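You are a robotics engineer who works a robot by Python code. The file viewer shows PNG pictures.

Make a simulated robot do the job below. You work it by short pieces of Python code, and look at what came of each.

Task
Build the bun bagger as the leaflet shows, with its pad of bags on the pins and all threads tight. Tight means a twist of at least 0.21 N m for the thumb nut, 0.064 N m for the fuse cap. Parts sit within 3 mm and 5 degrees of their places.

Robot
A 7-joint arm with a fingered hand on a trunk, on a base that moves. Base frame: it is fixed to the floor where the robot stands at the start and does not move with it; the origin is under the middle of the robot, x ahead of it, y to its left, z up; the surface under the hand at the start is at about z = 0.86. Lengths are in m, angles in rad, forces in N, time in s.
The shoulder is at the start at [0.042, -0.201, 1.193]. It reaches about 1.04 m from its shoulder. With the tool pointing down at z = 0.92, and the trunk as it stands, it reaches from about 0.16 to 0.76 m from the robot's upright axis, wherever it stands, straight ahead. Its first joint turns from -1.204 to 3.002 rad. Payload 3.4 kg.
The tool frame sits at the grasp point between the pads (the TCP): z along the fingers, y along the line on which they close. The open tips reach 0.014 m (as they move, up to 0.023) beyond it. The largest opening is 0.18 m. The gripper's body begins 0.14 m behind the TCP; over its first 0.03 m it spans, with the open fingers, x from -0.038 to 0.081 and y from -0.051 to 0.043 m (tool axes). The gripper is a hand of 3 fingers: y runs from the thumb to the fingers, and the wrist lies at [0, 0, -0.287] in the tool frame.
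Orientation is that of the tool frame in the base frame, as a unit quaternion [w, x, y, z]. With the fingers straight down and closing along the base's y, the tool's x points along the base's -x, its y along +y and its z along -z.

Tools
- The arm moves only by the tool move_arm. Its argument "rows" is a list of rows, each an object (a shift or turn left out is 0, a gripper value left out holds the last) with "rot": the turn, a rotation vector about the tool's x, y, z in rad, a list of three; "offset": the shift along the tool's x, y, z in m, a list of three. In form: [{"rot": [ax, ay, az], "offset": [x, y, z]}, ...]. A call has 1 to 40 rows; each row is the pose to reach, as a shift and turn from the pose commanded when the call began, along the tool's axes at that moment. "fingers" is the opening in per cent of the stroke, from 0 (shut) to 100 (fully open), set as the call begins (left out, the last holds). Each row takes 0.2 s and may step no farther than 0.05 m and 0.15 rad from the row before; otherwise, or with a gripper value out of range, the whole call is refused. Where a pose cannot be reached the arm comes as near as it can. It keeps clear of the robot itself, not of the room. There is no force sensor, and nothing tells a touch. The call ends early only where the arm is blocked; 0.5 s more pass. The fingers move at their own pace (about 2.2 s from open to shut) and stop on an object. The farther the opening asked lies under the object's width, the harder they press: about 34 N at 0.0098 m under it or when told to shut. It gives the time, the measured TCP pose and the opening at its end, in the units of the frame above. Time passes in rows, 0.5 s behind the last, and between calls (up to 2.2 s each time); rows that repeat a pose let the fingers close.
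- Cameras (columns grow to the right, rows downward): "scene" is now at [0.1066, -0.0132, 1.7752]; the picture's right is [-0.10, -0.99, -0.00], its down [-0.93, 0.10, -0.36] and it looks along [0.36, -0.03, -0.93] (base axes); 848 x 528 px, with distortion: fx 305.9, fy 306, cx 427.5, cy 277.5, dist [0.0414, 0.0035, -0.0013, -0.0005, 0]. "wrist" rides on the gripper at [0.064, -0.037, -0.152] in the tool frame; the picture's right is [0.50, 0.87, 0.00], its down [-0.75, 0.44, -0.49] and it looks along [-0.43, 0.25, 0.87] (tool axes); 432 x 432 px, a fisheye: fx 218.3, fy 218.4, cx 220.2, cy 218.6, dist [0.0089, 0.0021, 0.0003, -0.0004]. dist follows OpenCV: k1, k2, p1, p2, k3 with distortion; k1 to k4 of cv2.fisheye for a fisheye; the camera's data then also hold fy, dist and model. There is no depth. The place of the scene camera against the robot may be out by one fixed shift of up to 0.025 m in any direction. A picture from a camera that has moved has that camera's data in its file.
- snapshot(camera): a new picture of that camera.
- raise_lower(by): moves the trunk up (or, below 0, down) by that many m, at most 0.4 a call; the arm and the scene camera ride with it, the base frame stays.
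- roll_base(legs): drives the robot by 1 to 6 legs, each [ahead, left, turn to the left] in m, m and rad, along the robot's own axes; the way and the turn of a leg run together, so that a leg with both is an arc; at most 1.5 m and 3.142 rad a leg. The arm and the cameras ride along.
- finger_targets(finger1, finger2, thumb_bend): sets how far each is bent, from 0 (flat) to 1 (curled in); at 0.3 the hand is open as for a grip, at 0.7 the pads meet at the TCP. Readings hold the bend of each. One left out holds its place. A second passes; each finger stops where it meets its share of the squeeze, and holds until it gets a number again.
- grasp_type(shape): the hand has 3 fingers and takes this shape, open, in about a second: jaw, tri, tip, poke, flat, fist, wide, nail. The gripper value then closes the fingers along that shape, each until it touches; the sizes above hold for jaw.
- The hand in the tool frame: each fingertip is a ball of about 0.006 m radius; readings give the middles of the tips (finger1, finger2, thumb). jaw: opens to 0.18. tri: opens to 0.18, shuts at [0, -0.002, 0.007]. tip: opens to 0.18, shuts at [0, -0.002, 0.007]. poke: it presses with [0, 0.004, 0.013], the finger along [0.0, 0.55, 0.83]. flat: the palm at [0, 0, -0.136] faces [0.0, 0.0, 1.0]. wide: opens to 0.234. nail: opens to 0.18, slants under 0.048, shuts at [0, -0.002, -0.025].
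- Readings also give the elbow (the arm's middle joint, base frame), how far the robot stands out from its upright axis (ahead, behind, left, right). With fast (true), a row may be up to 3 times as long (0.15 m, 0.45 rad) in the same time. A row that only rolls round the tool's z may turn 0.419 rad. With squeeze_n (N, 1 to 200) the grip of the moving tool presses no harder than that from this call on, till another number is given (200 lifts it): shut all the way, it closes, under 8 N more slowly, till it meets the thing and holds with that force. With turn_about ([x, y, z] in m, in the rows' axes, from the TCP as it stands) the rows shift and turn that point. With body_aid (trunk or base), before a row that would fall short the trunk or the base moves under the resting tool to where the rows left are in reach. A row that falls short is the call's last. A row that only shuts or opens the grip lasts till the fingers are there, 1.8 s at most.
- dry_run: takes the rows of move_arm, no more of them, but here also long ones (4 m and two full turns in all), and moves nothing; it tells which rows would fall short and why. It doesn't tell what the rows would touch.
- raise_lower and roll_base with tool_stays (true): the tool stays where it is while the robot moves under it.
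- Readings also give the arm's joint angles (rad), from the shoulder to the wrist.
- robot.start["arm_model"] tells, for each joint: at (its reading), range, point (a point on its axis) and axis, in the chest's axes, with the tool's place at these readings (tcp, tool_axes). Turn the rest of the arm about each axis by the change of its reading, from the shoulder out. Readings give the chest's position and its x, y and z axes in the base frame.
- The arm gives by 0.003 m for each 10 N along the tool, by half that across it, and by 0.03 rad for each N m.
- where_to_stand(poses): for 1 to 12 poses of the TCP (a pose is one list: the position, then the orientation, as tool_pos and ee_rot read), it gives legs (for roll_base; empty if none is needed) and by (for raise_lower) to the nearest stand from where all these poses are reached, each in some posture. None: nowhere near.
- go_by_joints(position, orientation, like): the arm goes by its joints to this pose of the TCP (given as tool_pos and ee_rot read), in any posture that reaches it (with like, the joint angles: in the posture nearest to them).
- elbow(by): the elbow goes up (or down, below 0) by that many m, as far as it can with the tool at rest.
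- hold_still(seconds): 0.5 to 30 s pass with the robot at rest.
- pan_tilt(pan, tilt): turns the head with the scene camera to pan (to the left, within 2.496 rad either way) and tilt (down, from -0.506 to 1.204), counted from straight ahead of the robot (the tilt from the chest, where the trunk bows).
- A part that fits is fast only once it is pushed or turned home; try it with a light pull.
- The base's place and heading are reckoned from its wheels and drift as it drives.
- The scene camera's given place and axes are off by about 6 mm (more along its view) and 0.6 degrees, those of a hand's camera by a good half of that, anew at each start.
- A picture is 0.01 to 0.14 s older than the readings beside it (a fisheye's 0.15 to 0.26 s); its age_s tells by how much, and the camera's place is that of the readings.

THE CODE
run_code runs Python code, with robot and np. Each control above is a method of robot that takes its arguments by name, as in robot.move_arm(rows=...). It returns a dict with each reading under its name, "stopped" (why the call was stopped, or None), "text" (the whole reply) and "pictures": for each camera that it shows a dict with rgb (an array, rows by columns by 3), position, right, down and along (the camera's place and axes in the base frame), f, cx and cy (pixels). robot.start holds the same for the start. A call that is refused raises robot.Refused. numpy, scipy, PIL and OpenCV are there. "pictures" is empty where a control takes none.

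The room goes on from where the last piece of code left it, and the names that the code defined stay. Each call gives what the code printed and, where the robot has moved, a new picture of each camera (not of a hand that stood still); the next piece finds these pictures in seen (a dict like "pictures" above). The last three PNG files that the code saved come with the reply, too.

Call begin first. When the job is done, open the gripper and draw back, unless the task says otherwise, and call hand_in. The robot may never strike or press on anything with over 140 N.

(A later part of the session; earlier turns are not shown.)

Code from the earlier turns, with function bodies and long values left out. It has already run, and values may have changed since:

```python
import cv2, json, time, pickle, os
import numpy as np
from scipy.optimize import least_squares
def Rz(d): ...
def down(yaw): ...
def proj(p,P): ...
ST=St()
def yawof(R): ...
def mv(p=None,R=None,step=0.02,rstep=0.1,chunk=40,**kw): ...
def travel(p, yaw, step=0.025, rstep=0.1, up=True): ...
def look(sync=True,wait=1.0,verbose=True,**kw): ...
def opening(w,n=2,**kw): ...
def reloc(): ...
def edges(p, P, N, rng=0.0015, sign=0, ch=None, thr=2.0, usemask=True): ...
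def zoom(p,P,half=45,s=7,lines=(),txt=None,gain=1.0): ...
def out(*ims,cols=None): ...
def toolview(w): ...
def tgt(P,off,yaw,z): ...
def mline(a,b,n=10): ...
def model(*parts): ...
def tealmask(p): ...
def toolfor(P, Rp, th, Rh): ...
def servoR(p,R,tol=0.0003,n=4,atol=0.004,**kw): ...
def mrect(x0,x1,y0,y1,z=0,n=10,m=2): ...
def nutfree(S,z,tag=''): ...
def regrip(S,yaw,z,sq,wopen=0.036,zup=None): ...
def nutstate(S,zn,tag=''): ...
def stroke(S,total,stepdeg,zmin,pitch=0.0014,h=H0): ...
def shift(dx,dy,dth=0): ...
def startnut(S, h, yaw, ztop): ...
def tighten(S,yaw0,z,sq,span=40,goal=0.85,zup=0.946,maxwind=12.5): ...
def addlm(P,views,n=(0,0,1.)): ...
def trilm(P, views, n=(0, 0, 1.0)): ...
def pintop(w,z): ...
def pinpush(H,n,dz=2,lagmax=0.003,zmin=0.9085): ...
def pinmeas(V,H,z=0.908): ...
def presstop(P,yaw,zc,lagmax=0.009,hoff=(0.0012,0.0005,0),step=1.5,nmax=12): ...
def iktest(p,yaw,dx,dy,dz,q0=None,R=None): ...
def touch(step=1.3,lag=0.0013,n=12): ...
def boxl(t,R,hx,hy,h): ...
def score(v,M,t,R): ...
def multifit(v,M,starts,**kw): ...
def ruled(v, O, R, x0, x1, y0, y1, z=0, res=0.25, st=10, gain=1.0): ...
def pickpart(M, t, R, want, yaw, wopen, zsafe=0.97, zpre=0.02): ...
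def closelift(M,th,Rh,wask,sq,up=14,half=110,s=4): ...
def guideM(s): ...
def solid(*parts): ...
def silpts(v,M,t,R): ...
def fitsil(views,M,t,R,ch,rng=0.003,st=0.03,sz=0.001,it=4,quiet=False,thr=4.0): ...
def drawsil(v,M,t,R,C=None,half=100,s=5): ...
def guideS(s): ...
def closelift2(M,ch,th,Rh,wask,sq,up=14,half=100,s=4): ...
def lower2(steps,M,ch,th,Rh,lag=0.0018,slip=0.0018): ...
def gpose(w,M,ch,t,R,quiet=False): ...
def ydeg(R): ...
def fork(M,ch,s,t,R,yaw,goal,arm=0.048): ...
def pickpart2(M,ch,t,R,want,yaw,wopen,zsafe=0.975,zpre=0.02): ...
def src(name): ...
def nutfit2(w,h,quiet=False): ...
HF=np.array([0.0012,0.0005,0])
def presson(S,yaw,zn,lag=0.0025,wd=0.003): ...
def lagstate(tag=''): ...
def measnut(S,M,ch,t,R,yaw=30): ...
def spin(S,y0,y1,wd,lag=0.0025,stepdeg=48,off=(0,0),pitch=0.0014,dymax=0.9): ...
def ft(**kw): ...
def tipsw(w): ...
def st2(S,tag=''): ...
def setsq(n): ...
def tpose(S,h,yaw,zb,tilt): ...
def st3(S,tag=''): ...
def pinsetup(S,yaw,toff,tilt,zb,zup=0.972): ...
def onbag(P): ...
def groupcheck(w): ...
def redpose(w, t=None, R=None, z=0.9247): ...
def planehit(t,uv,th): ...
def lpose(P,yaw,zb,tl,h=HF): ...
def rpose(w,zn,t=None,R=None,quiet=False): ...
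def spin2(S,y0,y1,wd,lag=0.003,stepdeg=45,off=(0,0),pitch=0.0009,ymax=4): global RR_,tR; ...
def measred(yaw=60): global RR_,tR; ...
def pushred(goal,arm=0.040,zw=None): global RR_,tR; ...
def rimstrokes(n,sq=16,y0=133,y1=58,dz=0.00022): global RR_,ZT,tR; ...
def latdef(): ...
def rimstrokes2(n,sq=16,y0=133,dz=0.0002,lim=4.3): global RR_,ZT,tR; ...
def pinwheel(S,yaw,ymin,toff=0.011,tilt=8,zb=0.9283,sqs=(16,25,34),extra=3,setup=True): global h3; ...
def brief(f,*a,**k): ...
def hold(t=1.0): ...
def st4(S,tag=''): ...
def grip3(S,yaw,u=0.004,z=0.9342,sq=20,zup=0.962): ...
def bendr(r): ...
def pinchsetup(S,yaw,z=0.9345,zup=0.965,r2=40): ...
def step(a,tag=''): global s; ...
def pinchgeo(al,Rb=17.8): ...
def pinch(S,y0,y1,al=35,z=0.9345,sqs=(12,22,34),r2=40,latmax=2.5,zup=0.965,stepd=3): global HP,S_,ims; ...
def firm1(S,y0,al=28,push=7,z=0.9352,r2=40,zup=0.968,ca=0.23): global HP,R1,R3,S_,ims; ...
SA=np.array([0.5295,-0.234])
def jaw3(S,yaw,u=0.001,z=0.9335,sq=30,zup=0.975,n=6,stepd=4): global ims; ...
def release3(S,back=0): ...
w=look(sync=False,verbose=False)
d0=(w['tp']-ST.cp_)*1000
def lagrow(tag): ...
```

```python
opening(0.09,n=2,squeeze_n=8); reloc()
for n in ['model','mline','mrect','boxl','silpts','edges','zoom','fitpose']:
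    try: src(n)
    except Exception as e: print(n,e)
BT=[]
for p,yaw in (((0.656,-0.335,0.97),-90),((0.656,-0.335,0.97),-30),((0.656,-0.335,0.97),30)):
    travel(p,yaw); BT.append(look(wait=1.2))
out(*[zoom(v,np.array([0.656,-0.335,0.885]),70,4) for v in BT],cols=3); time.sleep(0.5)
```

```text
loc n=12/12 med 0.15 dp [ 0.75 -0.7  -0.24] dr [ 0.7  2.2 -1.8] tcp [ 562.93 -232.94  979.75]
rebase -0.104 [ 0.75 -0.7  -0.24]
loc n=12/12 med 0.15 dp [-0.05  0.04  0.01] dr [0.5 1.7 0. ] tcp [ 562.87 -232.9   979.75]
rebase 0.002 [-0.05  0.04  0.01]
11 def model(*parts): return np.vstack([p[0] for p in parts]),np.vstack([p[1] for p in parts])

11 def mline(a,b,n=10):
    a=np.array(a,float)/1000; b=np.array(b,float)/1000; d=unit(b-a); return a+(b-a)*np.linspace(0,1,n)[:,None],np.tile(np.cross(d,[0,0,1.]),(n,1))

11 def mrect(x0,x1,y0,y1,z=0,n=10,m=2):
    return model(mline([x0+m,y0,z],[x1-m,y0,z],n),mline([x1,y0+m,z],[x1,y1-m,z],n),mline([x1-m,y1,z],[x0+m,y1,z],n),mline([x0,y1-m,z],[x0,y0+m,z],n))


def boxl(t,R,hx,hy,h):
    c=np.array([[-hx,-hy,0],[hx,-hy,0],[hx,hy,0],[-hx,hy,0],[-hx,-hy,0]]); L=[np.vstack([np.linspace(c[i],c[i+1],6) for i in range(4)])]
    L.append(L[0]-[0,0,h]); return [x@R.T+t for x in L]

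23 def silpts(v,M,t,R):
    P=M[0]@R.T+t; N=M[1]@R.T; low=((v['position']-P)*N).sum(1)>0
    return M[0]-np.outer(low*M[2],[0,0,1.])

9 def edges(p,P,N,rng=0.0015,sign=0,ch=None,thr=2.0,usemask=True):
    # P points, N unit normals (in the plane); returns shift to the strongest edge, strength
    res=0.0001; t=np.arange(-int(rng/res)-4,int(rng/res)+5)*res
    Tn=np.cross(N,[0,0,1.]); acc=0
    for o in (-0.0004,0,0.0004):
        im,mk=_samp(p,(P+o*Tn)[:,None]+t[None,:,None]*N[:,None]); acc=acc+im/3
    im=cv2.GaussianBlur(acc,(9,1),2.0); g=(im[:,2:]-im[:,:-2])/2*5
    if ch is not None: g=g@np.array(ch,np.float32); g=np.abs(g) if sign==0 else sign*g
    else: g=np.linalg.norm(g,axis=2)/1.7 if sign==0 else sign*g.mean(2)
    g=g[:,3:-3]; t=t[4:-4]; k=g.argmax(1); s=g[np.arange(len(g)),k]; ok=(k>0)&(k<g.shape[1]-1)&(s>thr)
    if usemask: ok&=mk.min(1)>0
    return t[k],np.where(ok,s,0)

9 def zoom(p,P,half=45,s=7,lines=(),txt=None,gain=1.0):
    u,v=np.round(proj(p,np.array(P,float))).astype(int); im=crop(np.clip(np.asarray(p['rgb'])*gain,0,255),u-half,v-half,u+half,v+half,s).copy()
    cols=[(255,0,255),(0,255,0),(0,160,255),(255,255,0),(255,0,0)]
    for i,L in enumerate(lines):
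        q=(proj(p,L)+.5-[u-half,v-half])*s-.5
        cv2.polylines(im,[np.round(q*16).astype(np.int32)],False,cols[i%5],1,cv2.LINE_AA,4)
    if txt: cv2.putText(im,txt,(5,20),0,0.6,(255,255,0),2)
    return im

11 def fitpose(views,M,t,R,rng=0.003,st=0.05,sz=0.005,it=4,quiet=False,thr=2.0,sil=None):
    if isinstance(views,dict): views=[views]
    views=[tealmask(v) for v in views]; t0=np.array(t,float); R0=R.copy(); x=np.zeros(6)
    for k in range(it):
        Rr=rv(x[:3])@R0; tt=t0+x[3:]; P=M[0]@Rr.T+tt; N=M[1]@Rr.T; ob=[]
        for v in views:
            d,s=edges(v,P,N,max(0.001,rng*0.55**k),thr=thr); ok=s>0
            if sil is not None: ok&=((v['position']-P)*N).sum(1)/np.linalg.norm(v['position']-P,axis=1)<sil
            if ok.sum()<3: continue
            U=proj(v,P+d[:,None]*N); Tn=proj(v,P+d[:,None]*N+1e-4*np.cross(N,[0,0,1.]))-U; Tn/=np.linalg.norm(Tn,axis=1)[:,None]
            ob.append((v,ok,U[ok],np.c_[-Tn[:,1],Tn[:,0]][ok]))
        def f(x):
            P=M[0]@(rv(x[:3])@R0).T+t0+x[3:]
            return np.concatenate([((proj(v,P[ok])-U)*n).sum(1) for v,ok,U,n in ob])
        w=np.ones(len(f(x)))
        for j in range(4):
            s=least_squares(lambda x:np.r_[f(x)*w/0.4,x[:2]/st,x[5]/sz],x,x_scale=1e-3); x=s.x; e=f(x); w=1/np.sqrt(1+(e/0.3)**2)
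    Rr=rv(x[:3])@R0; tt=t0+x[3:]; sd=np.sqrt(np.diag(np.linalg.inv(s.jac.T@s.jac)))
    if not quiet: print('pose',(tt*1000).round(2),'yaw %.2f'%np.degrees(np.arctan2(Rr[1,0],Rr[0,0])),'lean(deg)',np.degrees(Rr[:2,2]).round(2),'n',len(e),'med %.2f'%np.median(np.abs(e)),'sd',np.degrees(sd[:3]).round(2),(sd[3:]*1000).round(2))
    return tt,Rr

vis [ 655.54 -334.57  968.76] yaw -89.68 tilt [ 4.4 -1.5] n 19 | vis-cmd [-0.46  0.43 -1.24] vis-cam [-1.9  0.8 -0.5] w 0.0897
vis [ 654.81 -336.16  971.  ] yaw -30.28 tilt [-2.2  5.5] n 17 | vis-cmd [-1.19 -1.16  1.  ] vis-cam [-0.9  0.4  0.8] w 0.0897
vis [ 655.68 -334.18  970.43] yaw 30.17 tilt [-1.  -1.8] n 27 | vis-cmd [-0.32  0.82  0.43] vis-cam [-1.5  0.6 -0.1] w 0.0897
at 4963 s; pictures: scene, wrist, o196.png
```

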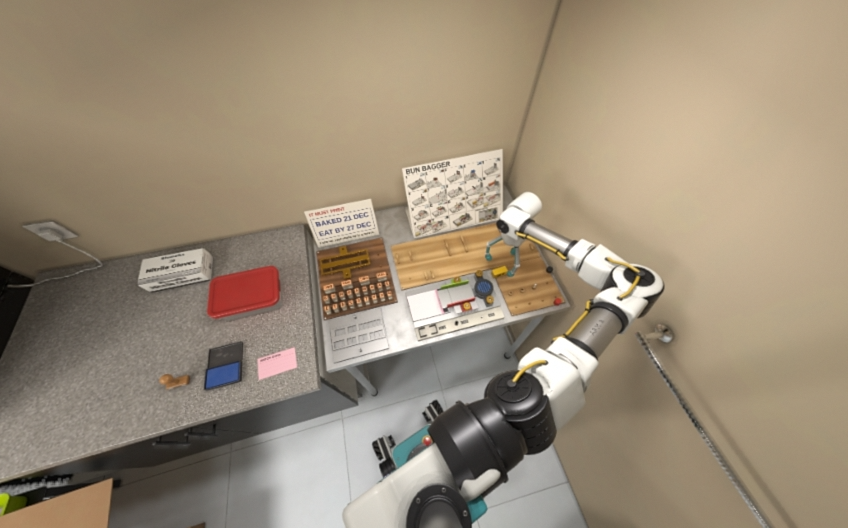

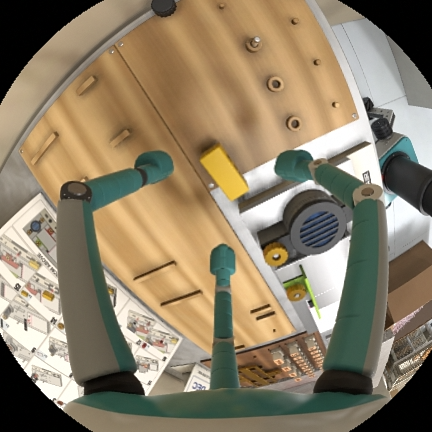

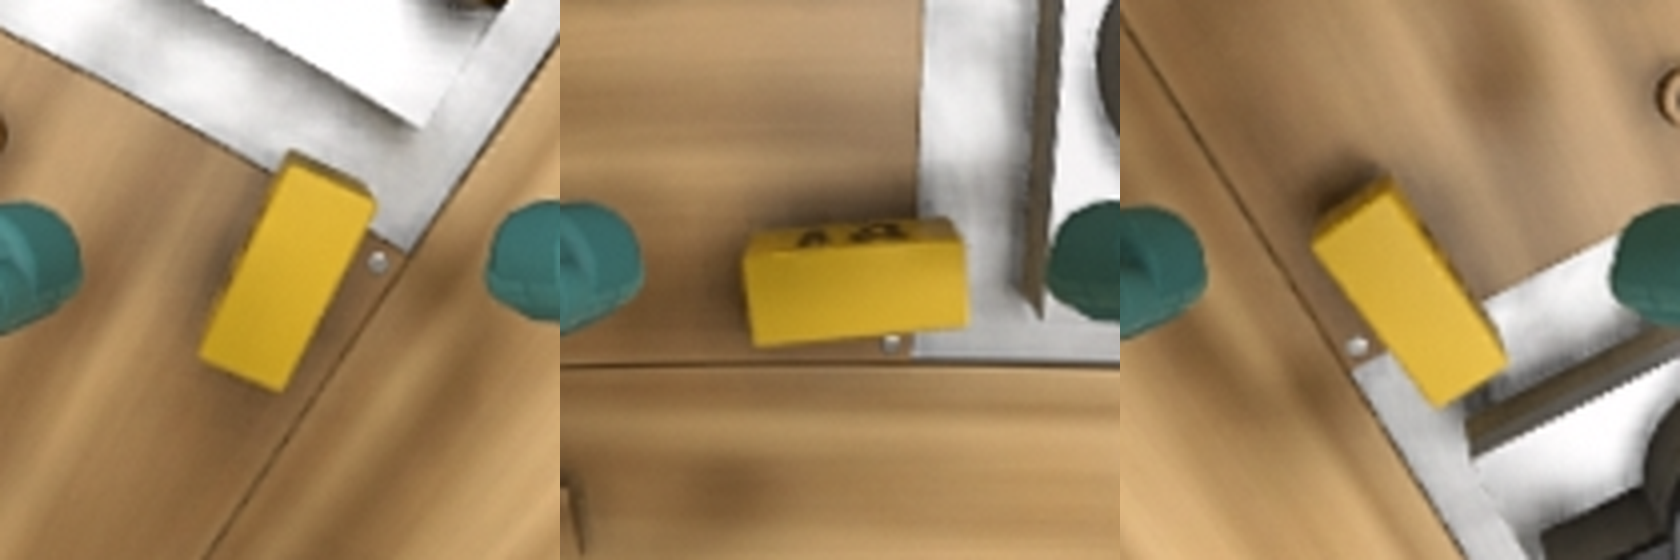

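```python
for p,yaw in (((0.64,-0.36,0.97),60),((0.62,-0.335,0.97),-30),((0.656,-0.27,0.975),-120),((0.69,-0.32,0.975),-185)):
    travel(p,yaw); BT.append(look(wait=1.2))
def fitbox(views,x0,ch,zb=0.8687,it=4,rng=0.003):
    views=[tealmask(v) for v in views]; x=np.array(x0,float)  # x,y,ztop,yaw,hx,hy (mm,deg)
    def geo(x):
        M=solid((mrect(-x[4],x[4],-x[5],x[5],0,14,2),x[2]-zb*1000)); return M,x[:3]/1000,Rz(x[3])
    for k in range(it):
        M,t,R=geo(x); N=M[1]@R.T; ob=[]
        for v in views:
            Q=silpts(v,M,t,R); P=Q@R.T+t; d,s=edges(v,P,N,max(0.001,rng*0.6**k),thr=4,ch=ch,sign=-1); ok=s>0
            if ok.sum()<3: continue
            U=proj(v,P+d[:,None]*N); Tn=proj(v,P+d[:,None]*N+1e-4*np.cross(N,[0,0,1.]))-U; Tn/=np.linalg.norm(Tn,axis=1)[:,None]
            ob.append((v,ok,Q[:,2]<-1e-4,U[ok],np.c_[-Tn[:,1],Tn[:,0]][ok]))
        def f(x):
            M,t,R=geo(x); return np.concatenate([((proj(v,((M[0]-np.outer(low*M[2],[0,0,1.]))@R.T+t)[ok])-U)*n).sum(1) for v,ok,low,U,n in ob])
        w=np.ones(len(f(x)))
        for j in range(4):
            s=least_squares(lambda x:f(x)*w/0.4,x); x=s.x; e=f(x); w=1/np.sqrt(1+(e/0.4)**2)
    print(x.round(2),len(e),np.median(np.abs(e)).round(2),np.sqrt(np.diag(np.linalg.inv(s.jac.T@s.jac))).round(2)); return x
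CY=(0.25,0.55,-0.8)
xb=fitbox(BT,[657,-332,896,5,13,30],CY,it=6,rng=0.005)
out(*[zoom(v,xb[:3]/1000,50,4,boxl(xb[:3]/1000,Rz(xb[3]),xb[4]/1000,xb[5]/1000,xb[2]/1000-0.8687)) for v in BT],cols=4); time.sleep(0.5)
```

```text
vis [ 639.99 -360.65  969.82] yaw 59.92 tilt [-1.5  2.5] n 29 | vis-cmd [-0.01 -0.65 -0.18] vis-cam [-1.3 -0.8 -0.4] w 0.0897
vis [ 619.75 -334.09  969.67] yaw -29.87 tilt [ 4.7 -5.8] n 16 | vis-cmd [-0.25  0.91 -0.33] vis-cam [-1.2  0.8 -0.1] w 0.0897
vis [ 657.47 -270.9   974.14] yaw -120.16 tilt [-0.8  3.5] n 26 | vis-cmd [ 1.47 -0.9  -0.86] vis-cam [-0.7 -0.2 -1.1] w 0.0897
vis [ 690.   -319.69  974.94] yaw 175.10 tilt [-0.8 -1.1] n 9 | vis-cmd [-0.    0.31 -0.06] vis-cam [-1.2  1.6 -0.3] w 0.0897
[ 655.45 -331.24  898.93    5.56   12.16   29.27] 352 0.26 [0.05 0.04 0.17 0.15 0.06 0.06]
at 4984 s; pictures: scene, wrist, o197.png
```

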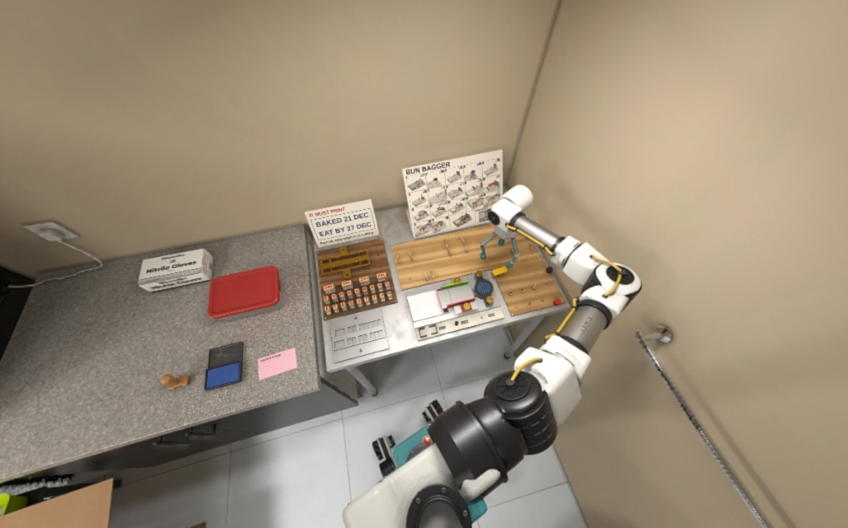

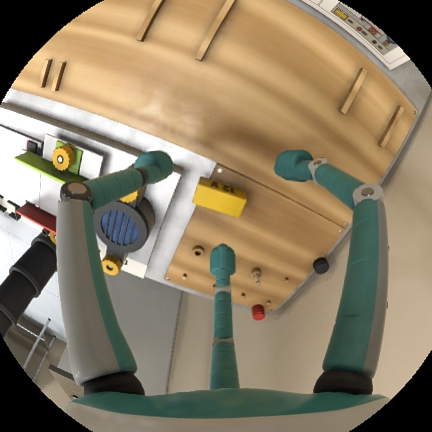

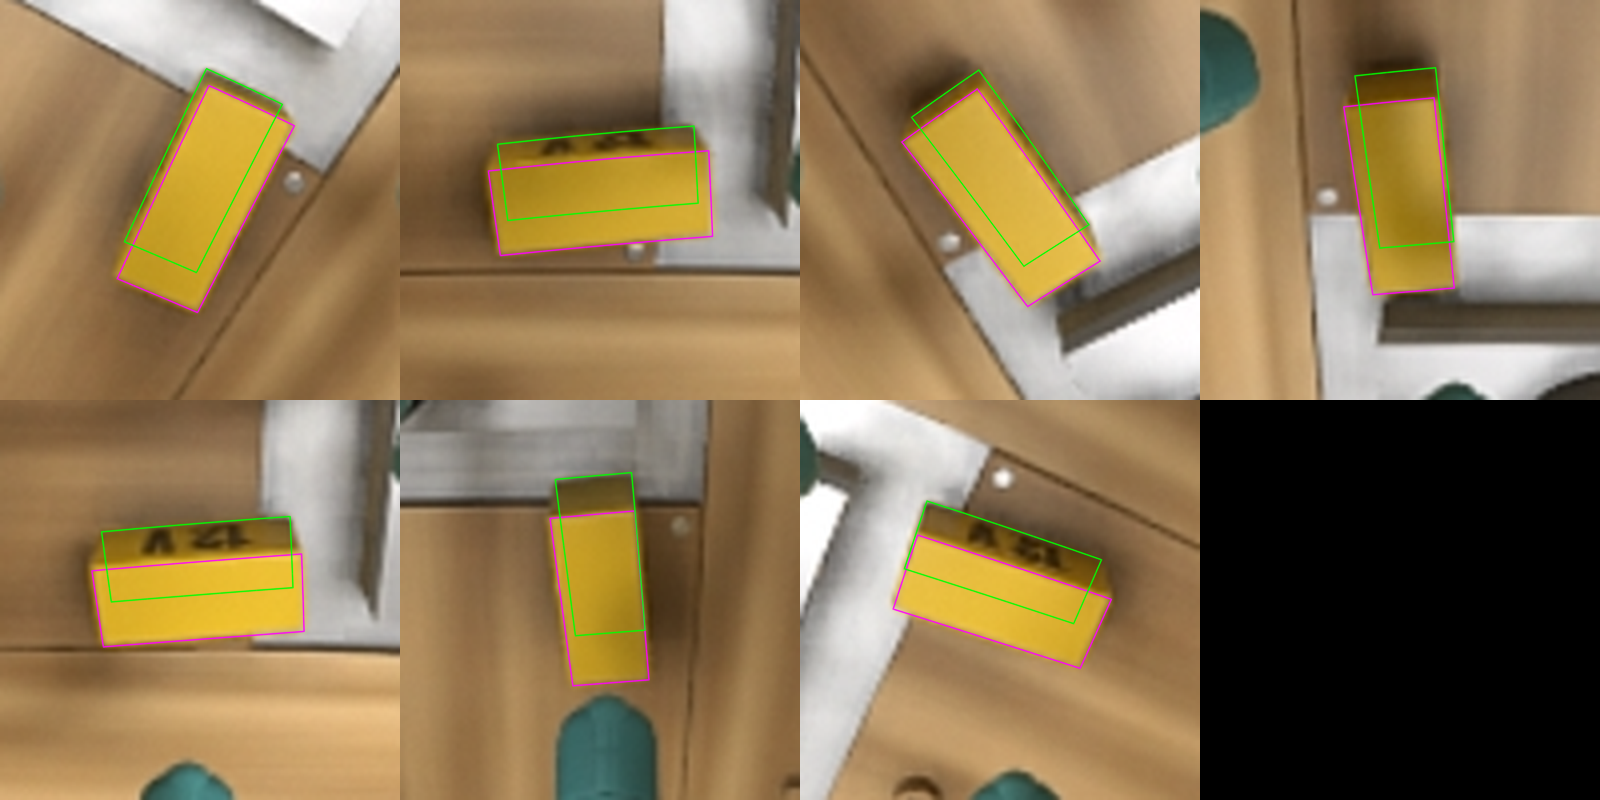

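```python
BY=[]
travel((0.62,-0.2,0.985),-150); travel((0.50,0.015,0.97),-170)
for p,yaw in (((0.49,0.015,0.945),-185),((0.49,0.015,0.945),-120),((0.49,0.015,0.945),-75),((0.49,0.015,0.945),-30),((0.49,0.015,0.945),45)):
    travel(p,yaw); BY.append(look(wait=1.2))
out(*[zoom(v,np.array([0.490,0.015,0.885]),65,4) for v in BY],cols=3); time.sleep(0.5)
```

```text
vis [491.07  13.58 944.57] yaw 174.86 tilt [-2.9 -4.3] n 3 | vis-cmd [ 1.07 -1.42 -0.43] vis-cam [0.4 0.3 0. ] w 0.0897
vis [489.72  16.26 946.24] yaw -120.17 tilt [3.  0.9] n 10 | vis-cmd [-0.28  1.26  1.24] vis-cam [ 0.   0.2 -0.9] w 0.0897
vis [490.89  16.09 945.34] yaw -74.81 tilt [-0.2  5. ] n 19 | vis-cmd [0.89 1.09 0.34] vis-cam [-0.5 -0.4 -0.3] w 0.0897
vis [488.76  15.54 944.54] yaw -30.09 tilt [-0.5 -6.1] n 11 | vis-cmd [-1.24  0.54 -0.46] vis-cam [0.8 0.7 0. ] w 0.0897
vis [489.71  13.71 945.12] yaw 44.98 tilt [2.8 4.2] n 8 | vis-cmd [-0.29 -1.29  0.12] vis-cam [ 0.1 -0.8  0.5] w 0.0897
at 5012 s; pictures: scene, wrist, o198.png
```

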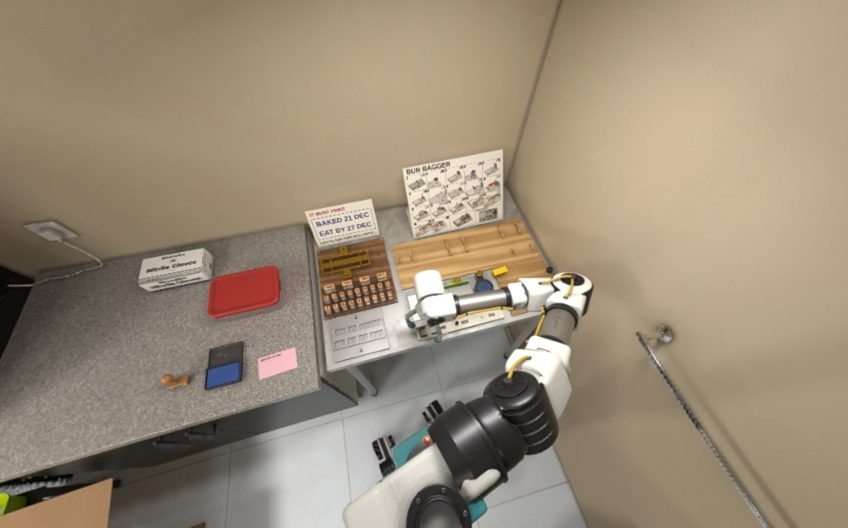

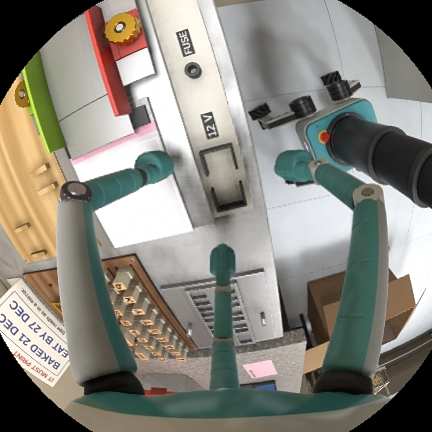

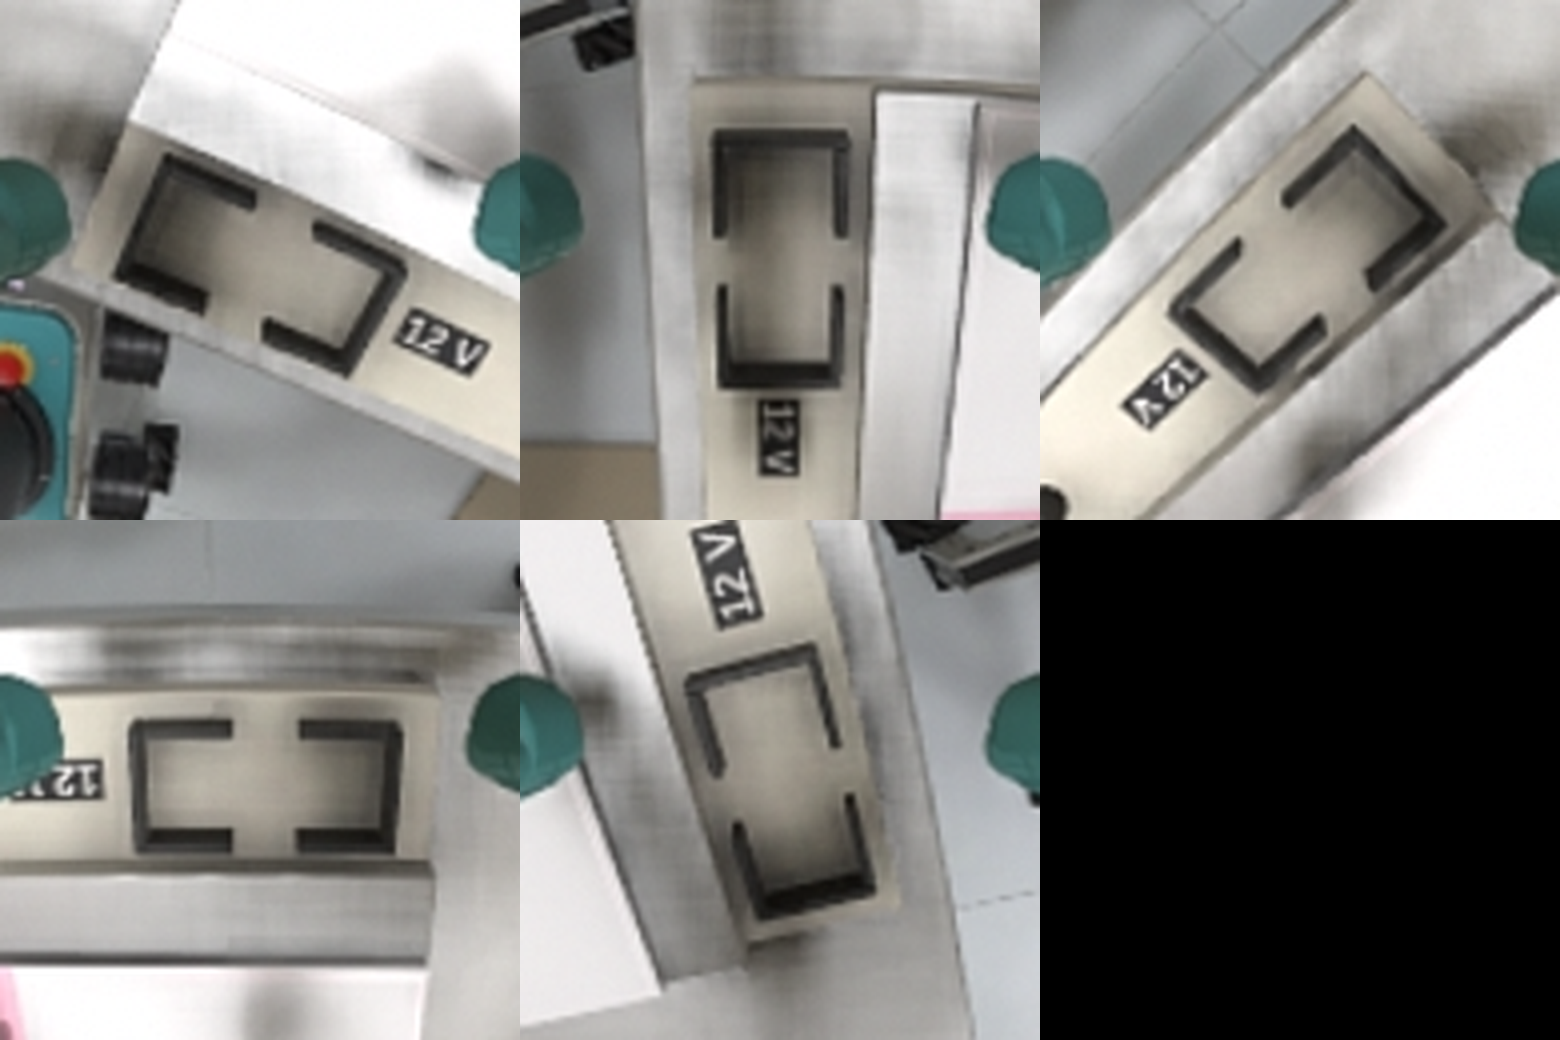

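```python
def fitgen(views,x0,geo,ch,sign,it=5,rng=0.002,thr=4):
    views=[tealmask(v) for v in views]; x=np.array(x0,float)
    for k in range(it):
        M,t,R=geo(x); N=M[1]@R.T; ob=[]
        for v in views:
            Q=silpts(v,M,t,R); P=Q@R.T+t; d,s=edges(v,P,N,max(0.001,rng*0.6**k),thr=thr,ch=ch,sign=sign); ok=s>0
            if ok.sum()<3: continue
            U=proj(v,P+d[:,None]*N); Tn=proj(v,P+d[:,None]*N+1e-4*np.cross(N,[0,0,1.]))-U; Tn/=np.linalg.norm(Tn,axis=1)[:,None]
            ob.append((v,ok,(Q[:,2]-M[0][:,2])<-1e-4,U[ok],np.c_[-Tn[:,1],Tn[:,0]][ok]))
        def f(x):
            M,t,R=geo(x); return np.concatenate([((proj(v,((M[0]-np.outer(low*M[2],[0,0,1.]))@R.T+t)[ok])-U)*n).sum(1) for v,ok,low,U,n in ob])
        w=np.ones(len(f(x)))
        for j in range(4):
            s=least_squares(lambda x:np.r_[f(x)*w/0.4,(x-np.array(x0))/5],x); x=s.x; e=f(x); w=1/np.sqrt(1+(e/0.4)**2)
    print(x.round(2),len(e),np.median(np.abs(e)).round(2),np.sqrt(np.diag(np.linalg.inv(s.jac.T@s.jac))).round(2)); return x
def baygeo(x):
    hx,hy,t=x[4:7]; L=[]
    for s in (1,-1):
        f=lambda a,b,n=8: mline([s*a[0],s*a[1],0],[s*b[0],s*b[1],0],n)
        L+=[f((hx+t,11),(hx+t,hy-1)),f((hx,hy+t),(-hx,hy+t),10),f((-hx-t,hy-1),(-hx-t,11)),f((hx,hy-7),(hx,11)),f((-hx+5,hy),(hx-5,hy)),f((-hx,11),(-hx,hy-7))]
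    return solid((model(*L),x[2]-x[7])),x[:3]/1000,Rz(x[3])
xy=fitgen(BY,[489,15,890,0.5,13,30.5,3,882],baygeo,(.33,.33,.33),1,it=7,rng=0.004)
for v in BY: fitgen([v],xy,baygeo,(.33,.33,.33),1,it=2,rng=0.0015)
M,t,R=baygeo(xy)
out(*[drawsil(v,M,t,R,half=45,s=6) for v in BY],cols=3); time.sleep(0.5)
```

```text
[489.55  15.64 892.98   0.03  13.55  30.51   2.83 882.29] 496 0.18 [0.03 0.04 0.17 0.07 0.05 0.06 0.08 0.19]
[489.57  15.62 893.24   0.03  13.56  30.45   2.76 882.04] 99 0.1 [1.06 0.5  3.34 0.16 0.25 0.51 0.2  3.52]
[489.41  15.69 893.2   -0.18  13.46  30.54   2.9  882.07] 97 0.08 [0.07 1.15 3.34 0.17 0.24 0.51 0.15 3.52]
[489.65  15.58 893.44   0.03  13.65  30.59   2.63 881.91] 100 0.09 [0.82 0.78 3.35 0.16 0.25 0.51 0.21 3.54]
[489.59  15.97 892.39   0.1   13.48  30.5    2.95 882.87] 100 0.1 [1.16 0.08 3.37 0.16 0.26 0.52 0.25 3.52]
[489.49  15.4  893.08   0.12  13.63  30.43   2.86 882.11] 100 0.15 [0.27 1.16 3.34 0.16 0.24 0.5  0.14 3.51]
at 5012 s; pictures: o199.png
```

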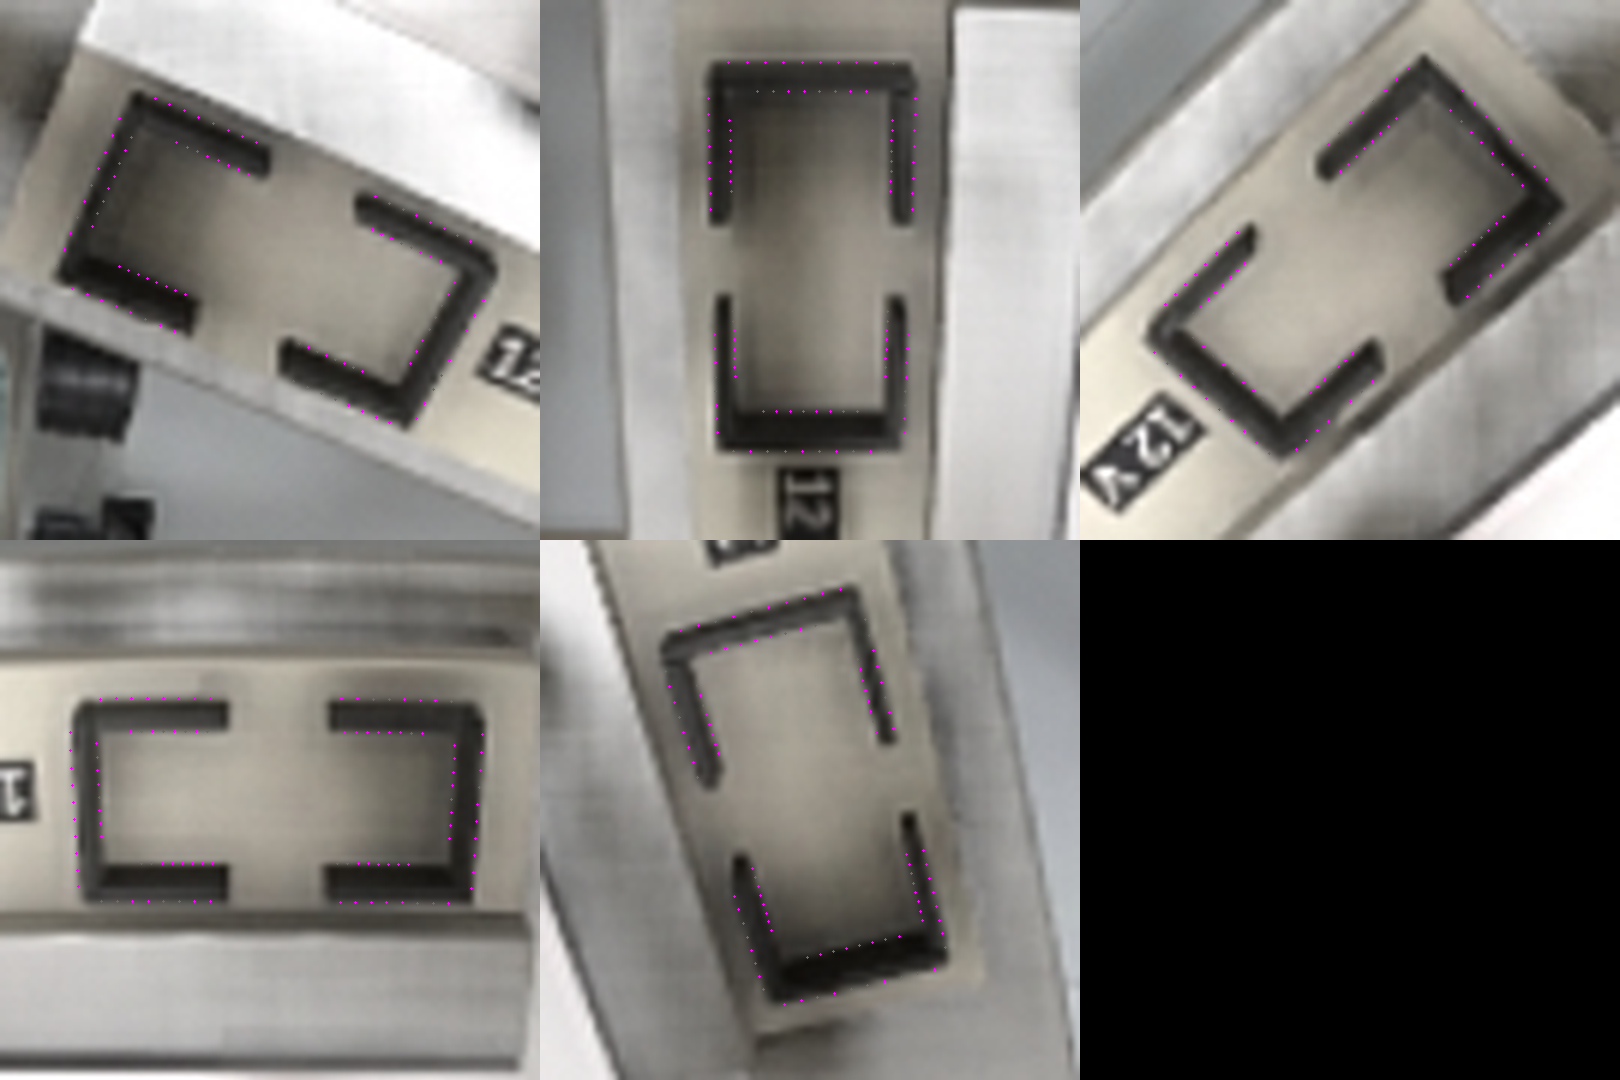

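```python
BAY=xy.copy()
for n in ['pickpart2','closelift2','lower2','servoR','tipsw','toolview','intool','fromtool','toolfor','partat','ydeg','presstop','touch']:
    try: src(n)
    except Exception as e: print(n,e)
```

```text
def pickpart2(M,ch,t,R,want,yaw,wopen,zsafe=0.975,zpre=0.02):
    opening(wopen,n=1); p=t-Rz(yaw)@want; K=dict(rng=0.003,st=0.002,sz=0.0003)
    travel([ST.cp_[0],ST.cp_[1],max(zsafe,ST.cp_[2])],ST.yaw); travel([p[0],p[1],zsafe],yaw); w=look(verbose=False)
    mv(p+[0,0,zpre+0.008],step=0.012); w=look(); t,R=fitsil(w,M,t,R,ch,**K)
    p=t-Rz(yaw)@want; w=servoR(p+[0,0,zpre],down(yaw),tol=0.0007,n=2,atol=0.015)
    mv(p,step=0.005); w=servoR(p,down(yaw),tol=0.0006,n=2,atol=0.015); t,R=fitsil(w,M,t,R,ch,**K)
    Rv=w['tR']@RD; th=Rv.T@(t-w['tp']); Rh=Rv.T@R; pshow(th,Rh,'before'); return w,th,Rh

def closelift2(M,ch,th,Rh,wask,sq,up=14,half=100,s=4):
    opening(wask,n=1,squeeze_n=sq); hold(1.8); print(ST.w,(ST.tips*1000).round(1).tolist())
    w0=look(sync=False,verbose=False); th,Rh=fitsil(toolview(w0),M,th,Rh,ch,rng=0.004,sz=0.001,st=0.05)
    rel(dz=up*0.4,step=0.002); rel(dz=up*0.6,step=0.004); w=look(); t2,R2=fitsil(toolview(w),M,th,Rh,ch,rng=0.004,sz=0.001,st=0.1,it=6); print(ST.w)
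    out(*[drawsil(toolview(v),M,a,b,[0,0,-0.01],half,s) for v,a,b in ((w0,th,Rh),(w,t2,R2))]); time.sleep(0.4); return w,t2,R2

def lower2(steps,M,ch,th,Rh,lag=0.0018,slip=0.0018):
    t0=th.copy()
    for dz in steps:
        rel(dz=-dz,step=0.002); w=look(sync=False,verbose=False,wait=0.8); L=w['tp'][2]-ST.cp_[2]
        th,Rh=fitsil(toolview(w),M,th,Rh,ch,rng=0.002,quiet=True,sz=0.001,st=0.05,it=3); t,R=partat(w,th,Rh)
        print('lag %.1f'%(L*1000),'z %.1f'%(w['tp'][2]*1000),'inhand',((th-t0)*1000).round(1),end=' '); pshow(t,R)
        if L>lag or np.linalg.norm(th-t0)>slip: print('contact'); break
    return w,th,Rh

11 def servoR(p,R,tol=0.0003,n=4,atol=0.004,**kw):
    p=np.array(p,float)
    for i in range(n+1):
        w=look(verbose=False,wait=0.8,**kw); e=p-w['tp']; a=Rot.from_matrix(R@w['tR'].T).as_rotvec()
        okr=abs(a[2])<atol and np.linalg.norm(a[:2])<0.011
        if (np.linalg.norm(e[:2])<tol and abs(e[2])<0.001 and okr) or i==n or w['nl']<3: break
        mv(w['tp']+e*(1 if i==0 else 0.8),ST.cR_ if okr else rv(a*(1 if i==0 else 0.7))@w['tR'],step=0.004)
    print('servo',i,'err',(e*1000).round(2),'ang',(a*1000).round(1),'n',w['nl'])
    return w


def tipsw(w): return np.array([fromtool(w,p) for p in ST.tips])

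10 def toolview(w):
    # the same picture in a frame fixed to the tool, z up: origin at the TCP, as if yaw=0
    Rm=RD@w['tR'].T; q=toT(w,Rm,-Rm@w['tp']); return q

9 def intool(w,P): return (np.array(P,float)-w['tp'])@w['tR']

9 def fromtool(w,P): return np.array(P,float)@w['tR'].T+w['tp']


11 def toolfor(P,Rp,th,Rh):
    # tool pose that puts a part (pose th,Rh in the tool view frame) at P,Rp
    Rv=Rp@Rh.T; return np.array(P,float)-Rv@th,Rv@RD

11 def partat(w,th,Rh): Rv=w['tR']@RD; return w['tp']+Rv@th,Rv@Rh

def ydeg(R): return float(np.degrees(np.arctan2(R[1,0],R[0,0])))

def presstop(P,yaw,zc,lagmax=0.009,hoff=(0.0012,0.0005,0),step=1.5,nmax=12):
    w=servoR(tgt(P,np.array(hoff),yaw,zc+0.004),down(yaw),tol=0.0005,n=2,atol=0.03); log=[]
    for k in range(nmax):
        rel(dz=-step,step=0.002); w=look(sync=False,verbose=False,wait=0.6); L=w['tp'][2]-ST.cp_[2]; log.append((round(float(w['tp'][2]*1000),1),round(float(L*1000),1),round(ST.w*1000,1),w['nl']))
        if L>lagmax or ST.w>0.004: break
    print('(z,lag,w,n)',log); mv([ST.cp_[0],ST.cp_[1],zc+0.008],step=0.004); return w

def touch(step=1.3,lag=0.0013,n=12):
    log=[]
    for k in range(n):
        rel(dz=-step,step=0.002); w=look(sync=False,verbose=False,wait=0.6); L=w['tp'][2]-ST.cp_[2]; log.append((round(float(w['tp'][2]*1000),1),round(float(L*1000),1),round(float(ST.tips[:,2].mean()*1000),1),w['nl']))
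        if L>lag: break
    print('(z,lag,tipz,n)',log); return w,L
at 5012 s; pictures: none, as the robot has not moved
```

```python
MB=solid((mrect(-12.2,12.2,-29.3,29.3,0,14,2),30.2))
travel((0.50,0.0,0.985),20); travel((0.62,-0.25,0.985),-60)
w,thB,RhB=pickpart2(MB,CY,xb[:3]/1000,Rz(xb[3]),np.array([0.0012,-0.0057,0.002]),-90+xb[3],0.055,zsafe=0.975,zpre=0.022)
print((tipsw(w)*1000).round(1))
out(drawsil(toolview(w),MB,thB,RhB,[0,0,-0.01],90,5)); time.sleep(0.5)
```

```text
vis [ 660.49 -329.96  928.6 ] yaw -84.28 tilt [-2.3  0.2] n 17 | vis-cmd [-0.51 -0.46  1.66] vis-cam [-1.6  0.2  0.9] w 0.0559
sil [ 655.81 -331.    898.72] yaw 5.31 lean [-0.05  0.  ] n 53 med 0.27 sd [0.11 0.11 0.3 ] [0.12 0.12 0.26]
servo 2 err [0.36 0.35 0.02] ang [ 1.3 -2.4 -2.6] n 16
servo 0 err [-0.47  0.07  0.49] ang [ 1.1 -1.7 -2.6] n 16
sil [ 655.63 -331.05  898.57] yaw 5.31 lean [-0.    0.02] n 49 med 0.23 sd [0.11 0.11 0.29] [0.11 0.12 0.23]
before [ 1.1  -6.36  2.33] yaw 89.60 lean [ 0.03 -0.1 ]
[[ 675.6 -299.7  889.7]
 [ 682.  -356.4  888.4]
 [ 627.9 -333.2  889.4]]
at 5031 s; pictures: scene, wrist, o200.png
```

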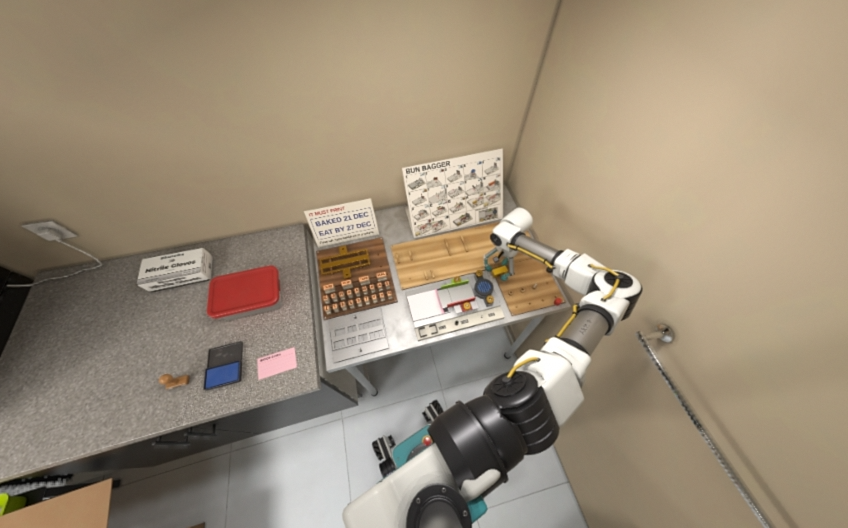

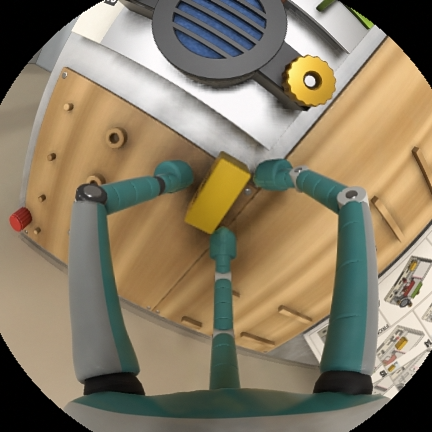

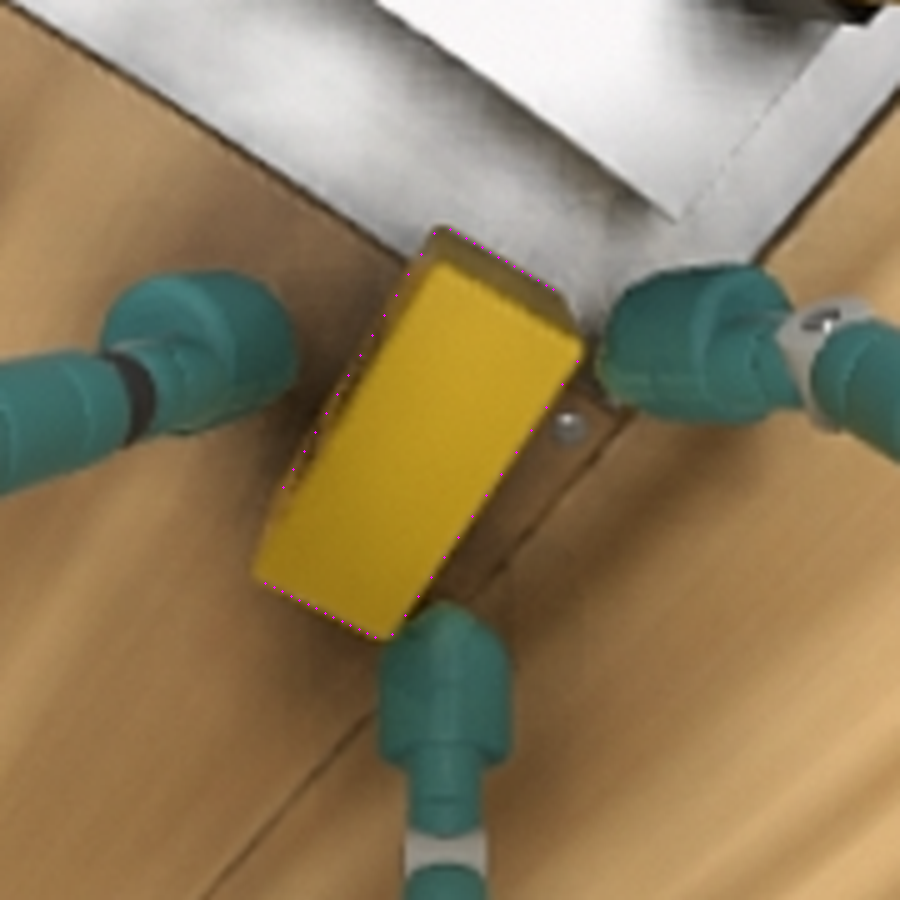

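```python
w,thB,RhB=closelift2(MB,CY,thB,RhB,0.0,8,up=14,half=90,s=4)
```

```text
0.0324 [[13.2, 9.2, 6.1], [-14.7, 8.8, 6.5], [0.0, -25.0, 7.3]]
sil [ 1.96 -8.16  2.18] yaw 88.13 lean [-0.51  1.11] n 38 med 0.10 sd [0.51 1.95 0.37] [0.96 0.23 0.65]
vis [ 662.3  -329.2   909.68] yaw -84.26 tilt [-1.3  0.3] n 17 | vis-cmd [ 0.47  0.12 -0.54] vis-cam [-2.5  1.1  0.6] w 0.0324
sil [ 2.53 -8.32  2.01] yaw 89.21 lean [ 1.13 -4.74] n 41 med 0.15 sd [0.46 3.19 0.56] [1.47 0.24 0.79]
0.0324
at 5038 s; pictures: scene, wrist, o201.png
```

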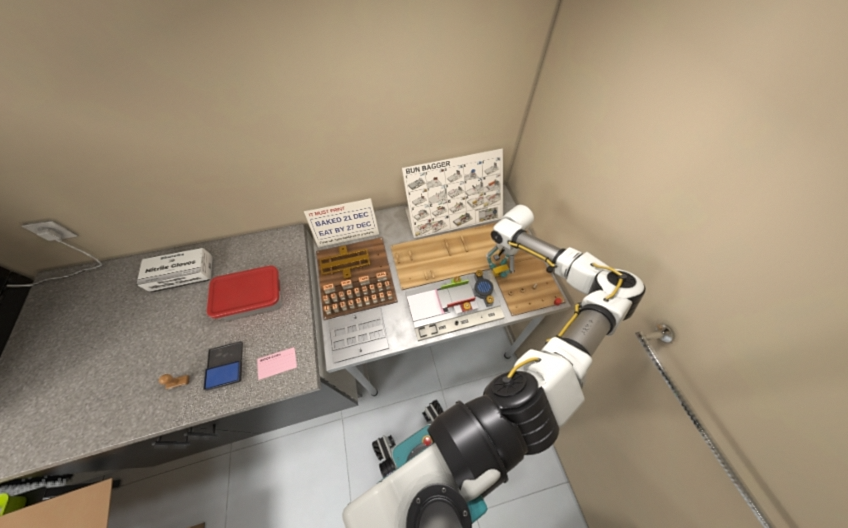

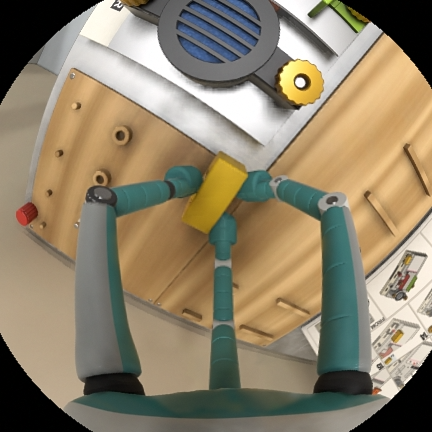

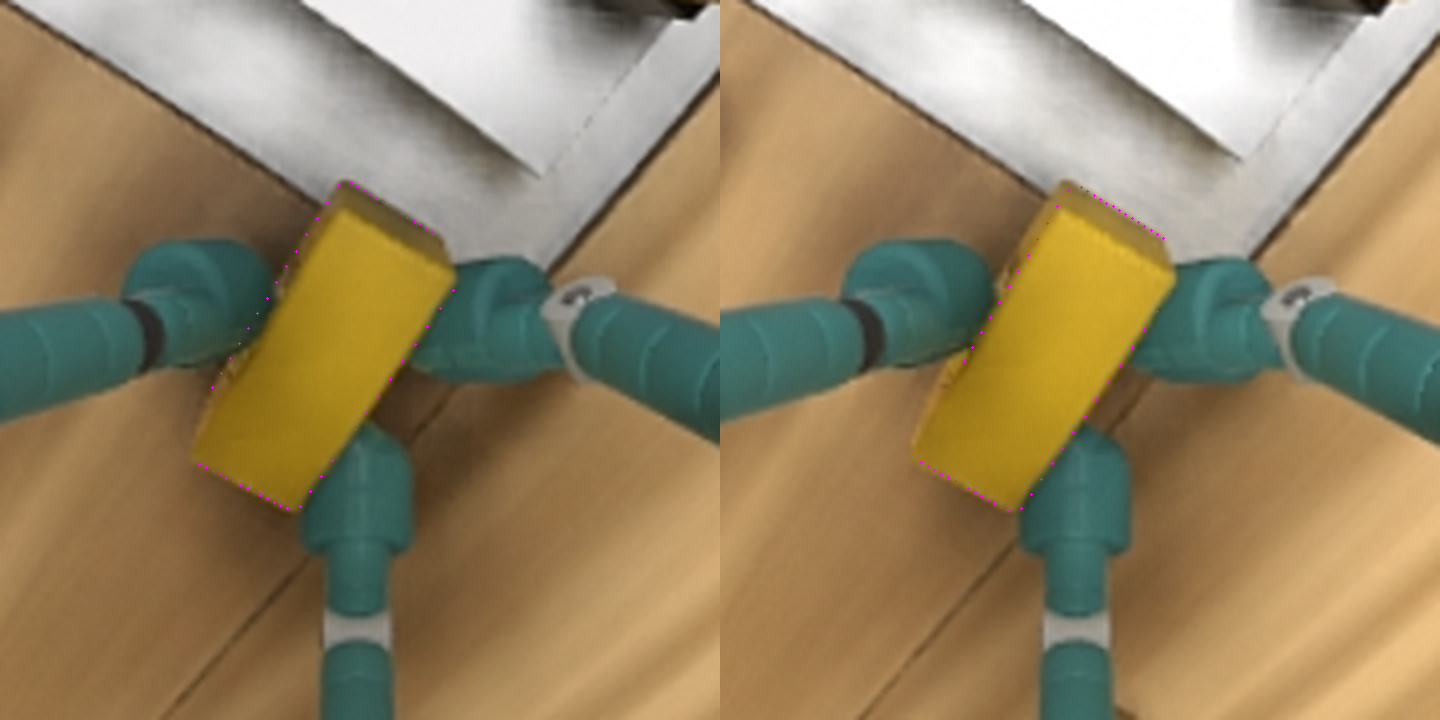

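```python
mv([ST.cp_[0],ST.cp_[1],0.99],step=0.012); w1=look()
travel((0.56,-0.05,0.99),-88,step=0.018); w2=look()
thB=np.array([1.96,-8.16,2.18])/1000; RhB=Rz(88.13)
p,R=toolfor([BAY[0]/1000,BAY[1]/1000,0.9123+0.03],Rz(0.1),thB,RhB); print(p,yawof(R))
travel((p[0],p[1],0.97),yawof(R),step=0.018); mv(p,step=0.01); w3=look()
ims=[]
for v in (w1,w2,w3):
    t2,R2=fitsil(toolview(v),MB,thB,RhB,CY,rng=0.002,sz=0.0005,st=0.02,it=4); ims.append(drawsil(toolview(v),MB,t2,R2,[0,-0.008,-0.005],55,5))
out(*ims,cols=3); time.sleep(0.5)
```

```text
vis [ 661.39 -329.71  990.17] yaw -84.24 tilt [-2.9  1.1] n 29 | vis-cmd [-0.92 -0.51  0.17] vis-cam [-0.9  0.1 -0.5] w 0.0324
vis [561.35 -49.53 988.77] yaw -87.91 tilt [-1.8 -1.4] n 26 | vis-cmd [ 1.35  0.47 -1.23] vis-cam [-0.6  1.1  0.3] w 0.0324
[0.4976 0.0179 0.9401] -88.03
vis [499.61  17.47 939.86] yaw -88.20 tilt [ 2.9 -1.6] n 14 | vis-cmd [ 1.97 -0.4  -0.26] vis-cam [-0.1 -0.6  1.5] w 0.0324
sil [ 1.95 -8.4   2.2 ] yaw 87.67 lean [-0.01  0.62] n 38 med 0.10 sd [0.55 0.97 0.5 ] [0.46 0.19 0.35]
sil [ 1.93 -8.4   2.3 ] yaw 88.48 lean [ 0.13 -0.31] n 35 med 0.09 sd [0.74 0.99 0.66] [0.46 0.19 0.34]
sil [ 1.82 -8.43  2.65] yaw 88.99 lean [0.66 0.22] n 36 med 0.20 sd [0.72 1.01 0.74] [0.47 0.19 0.34]
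at 5052 s; pictures: scene, wrist, o202.png
```

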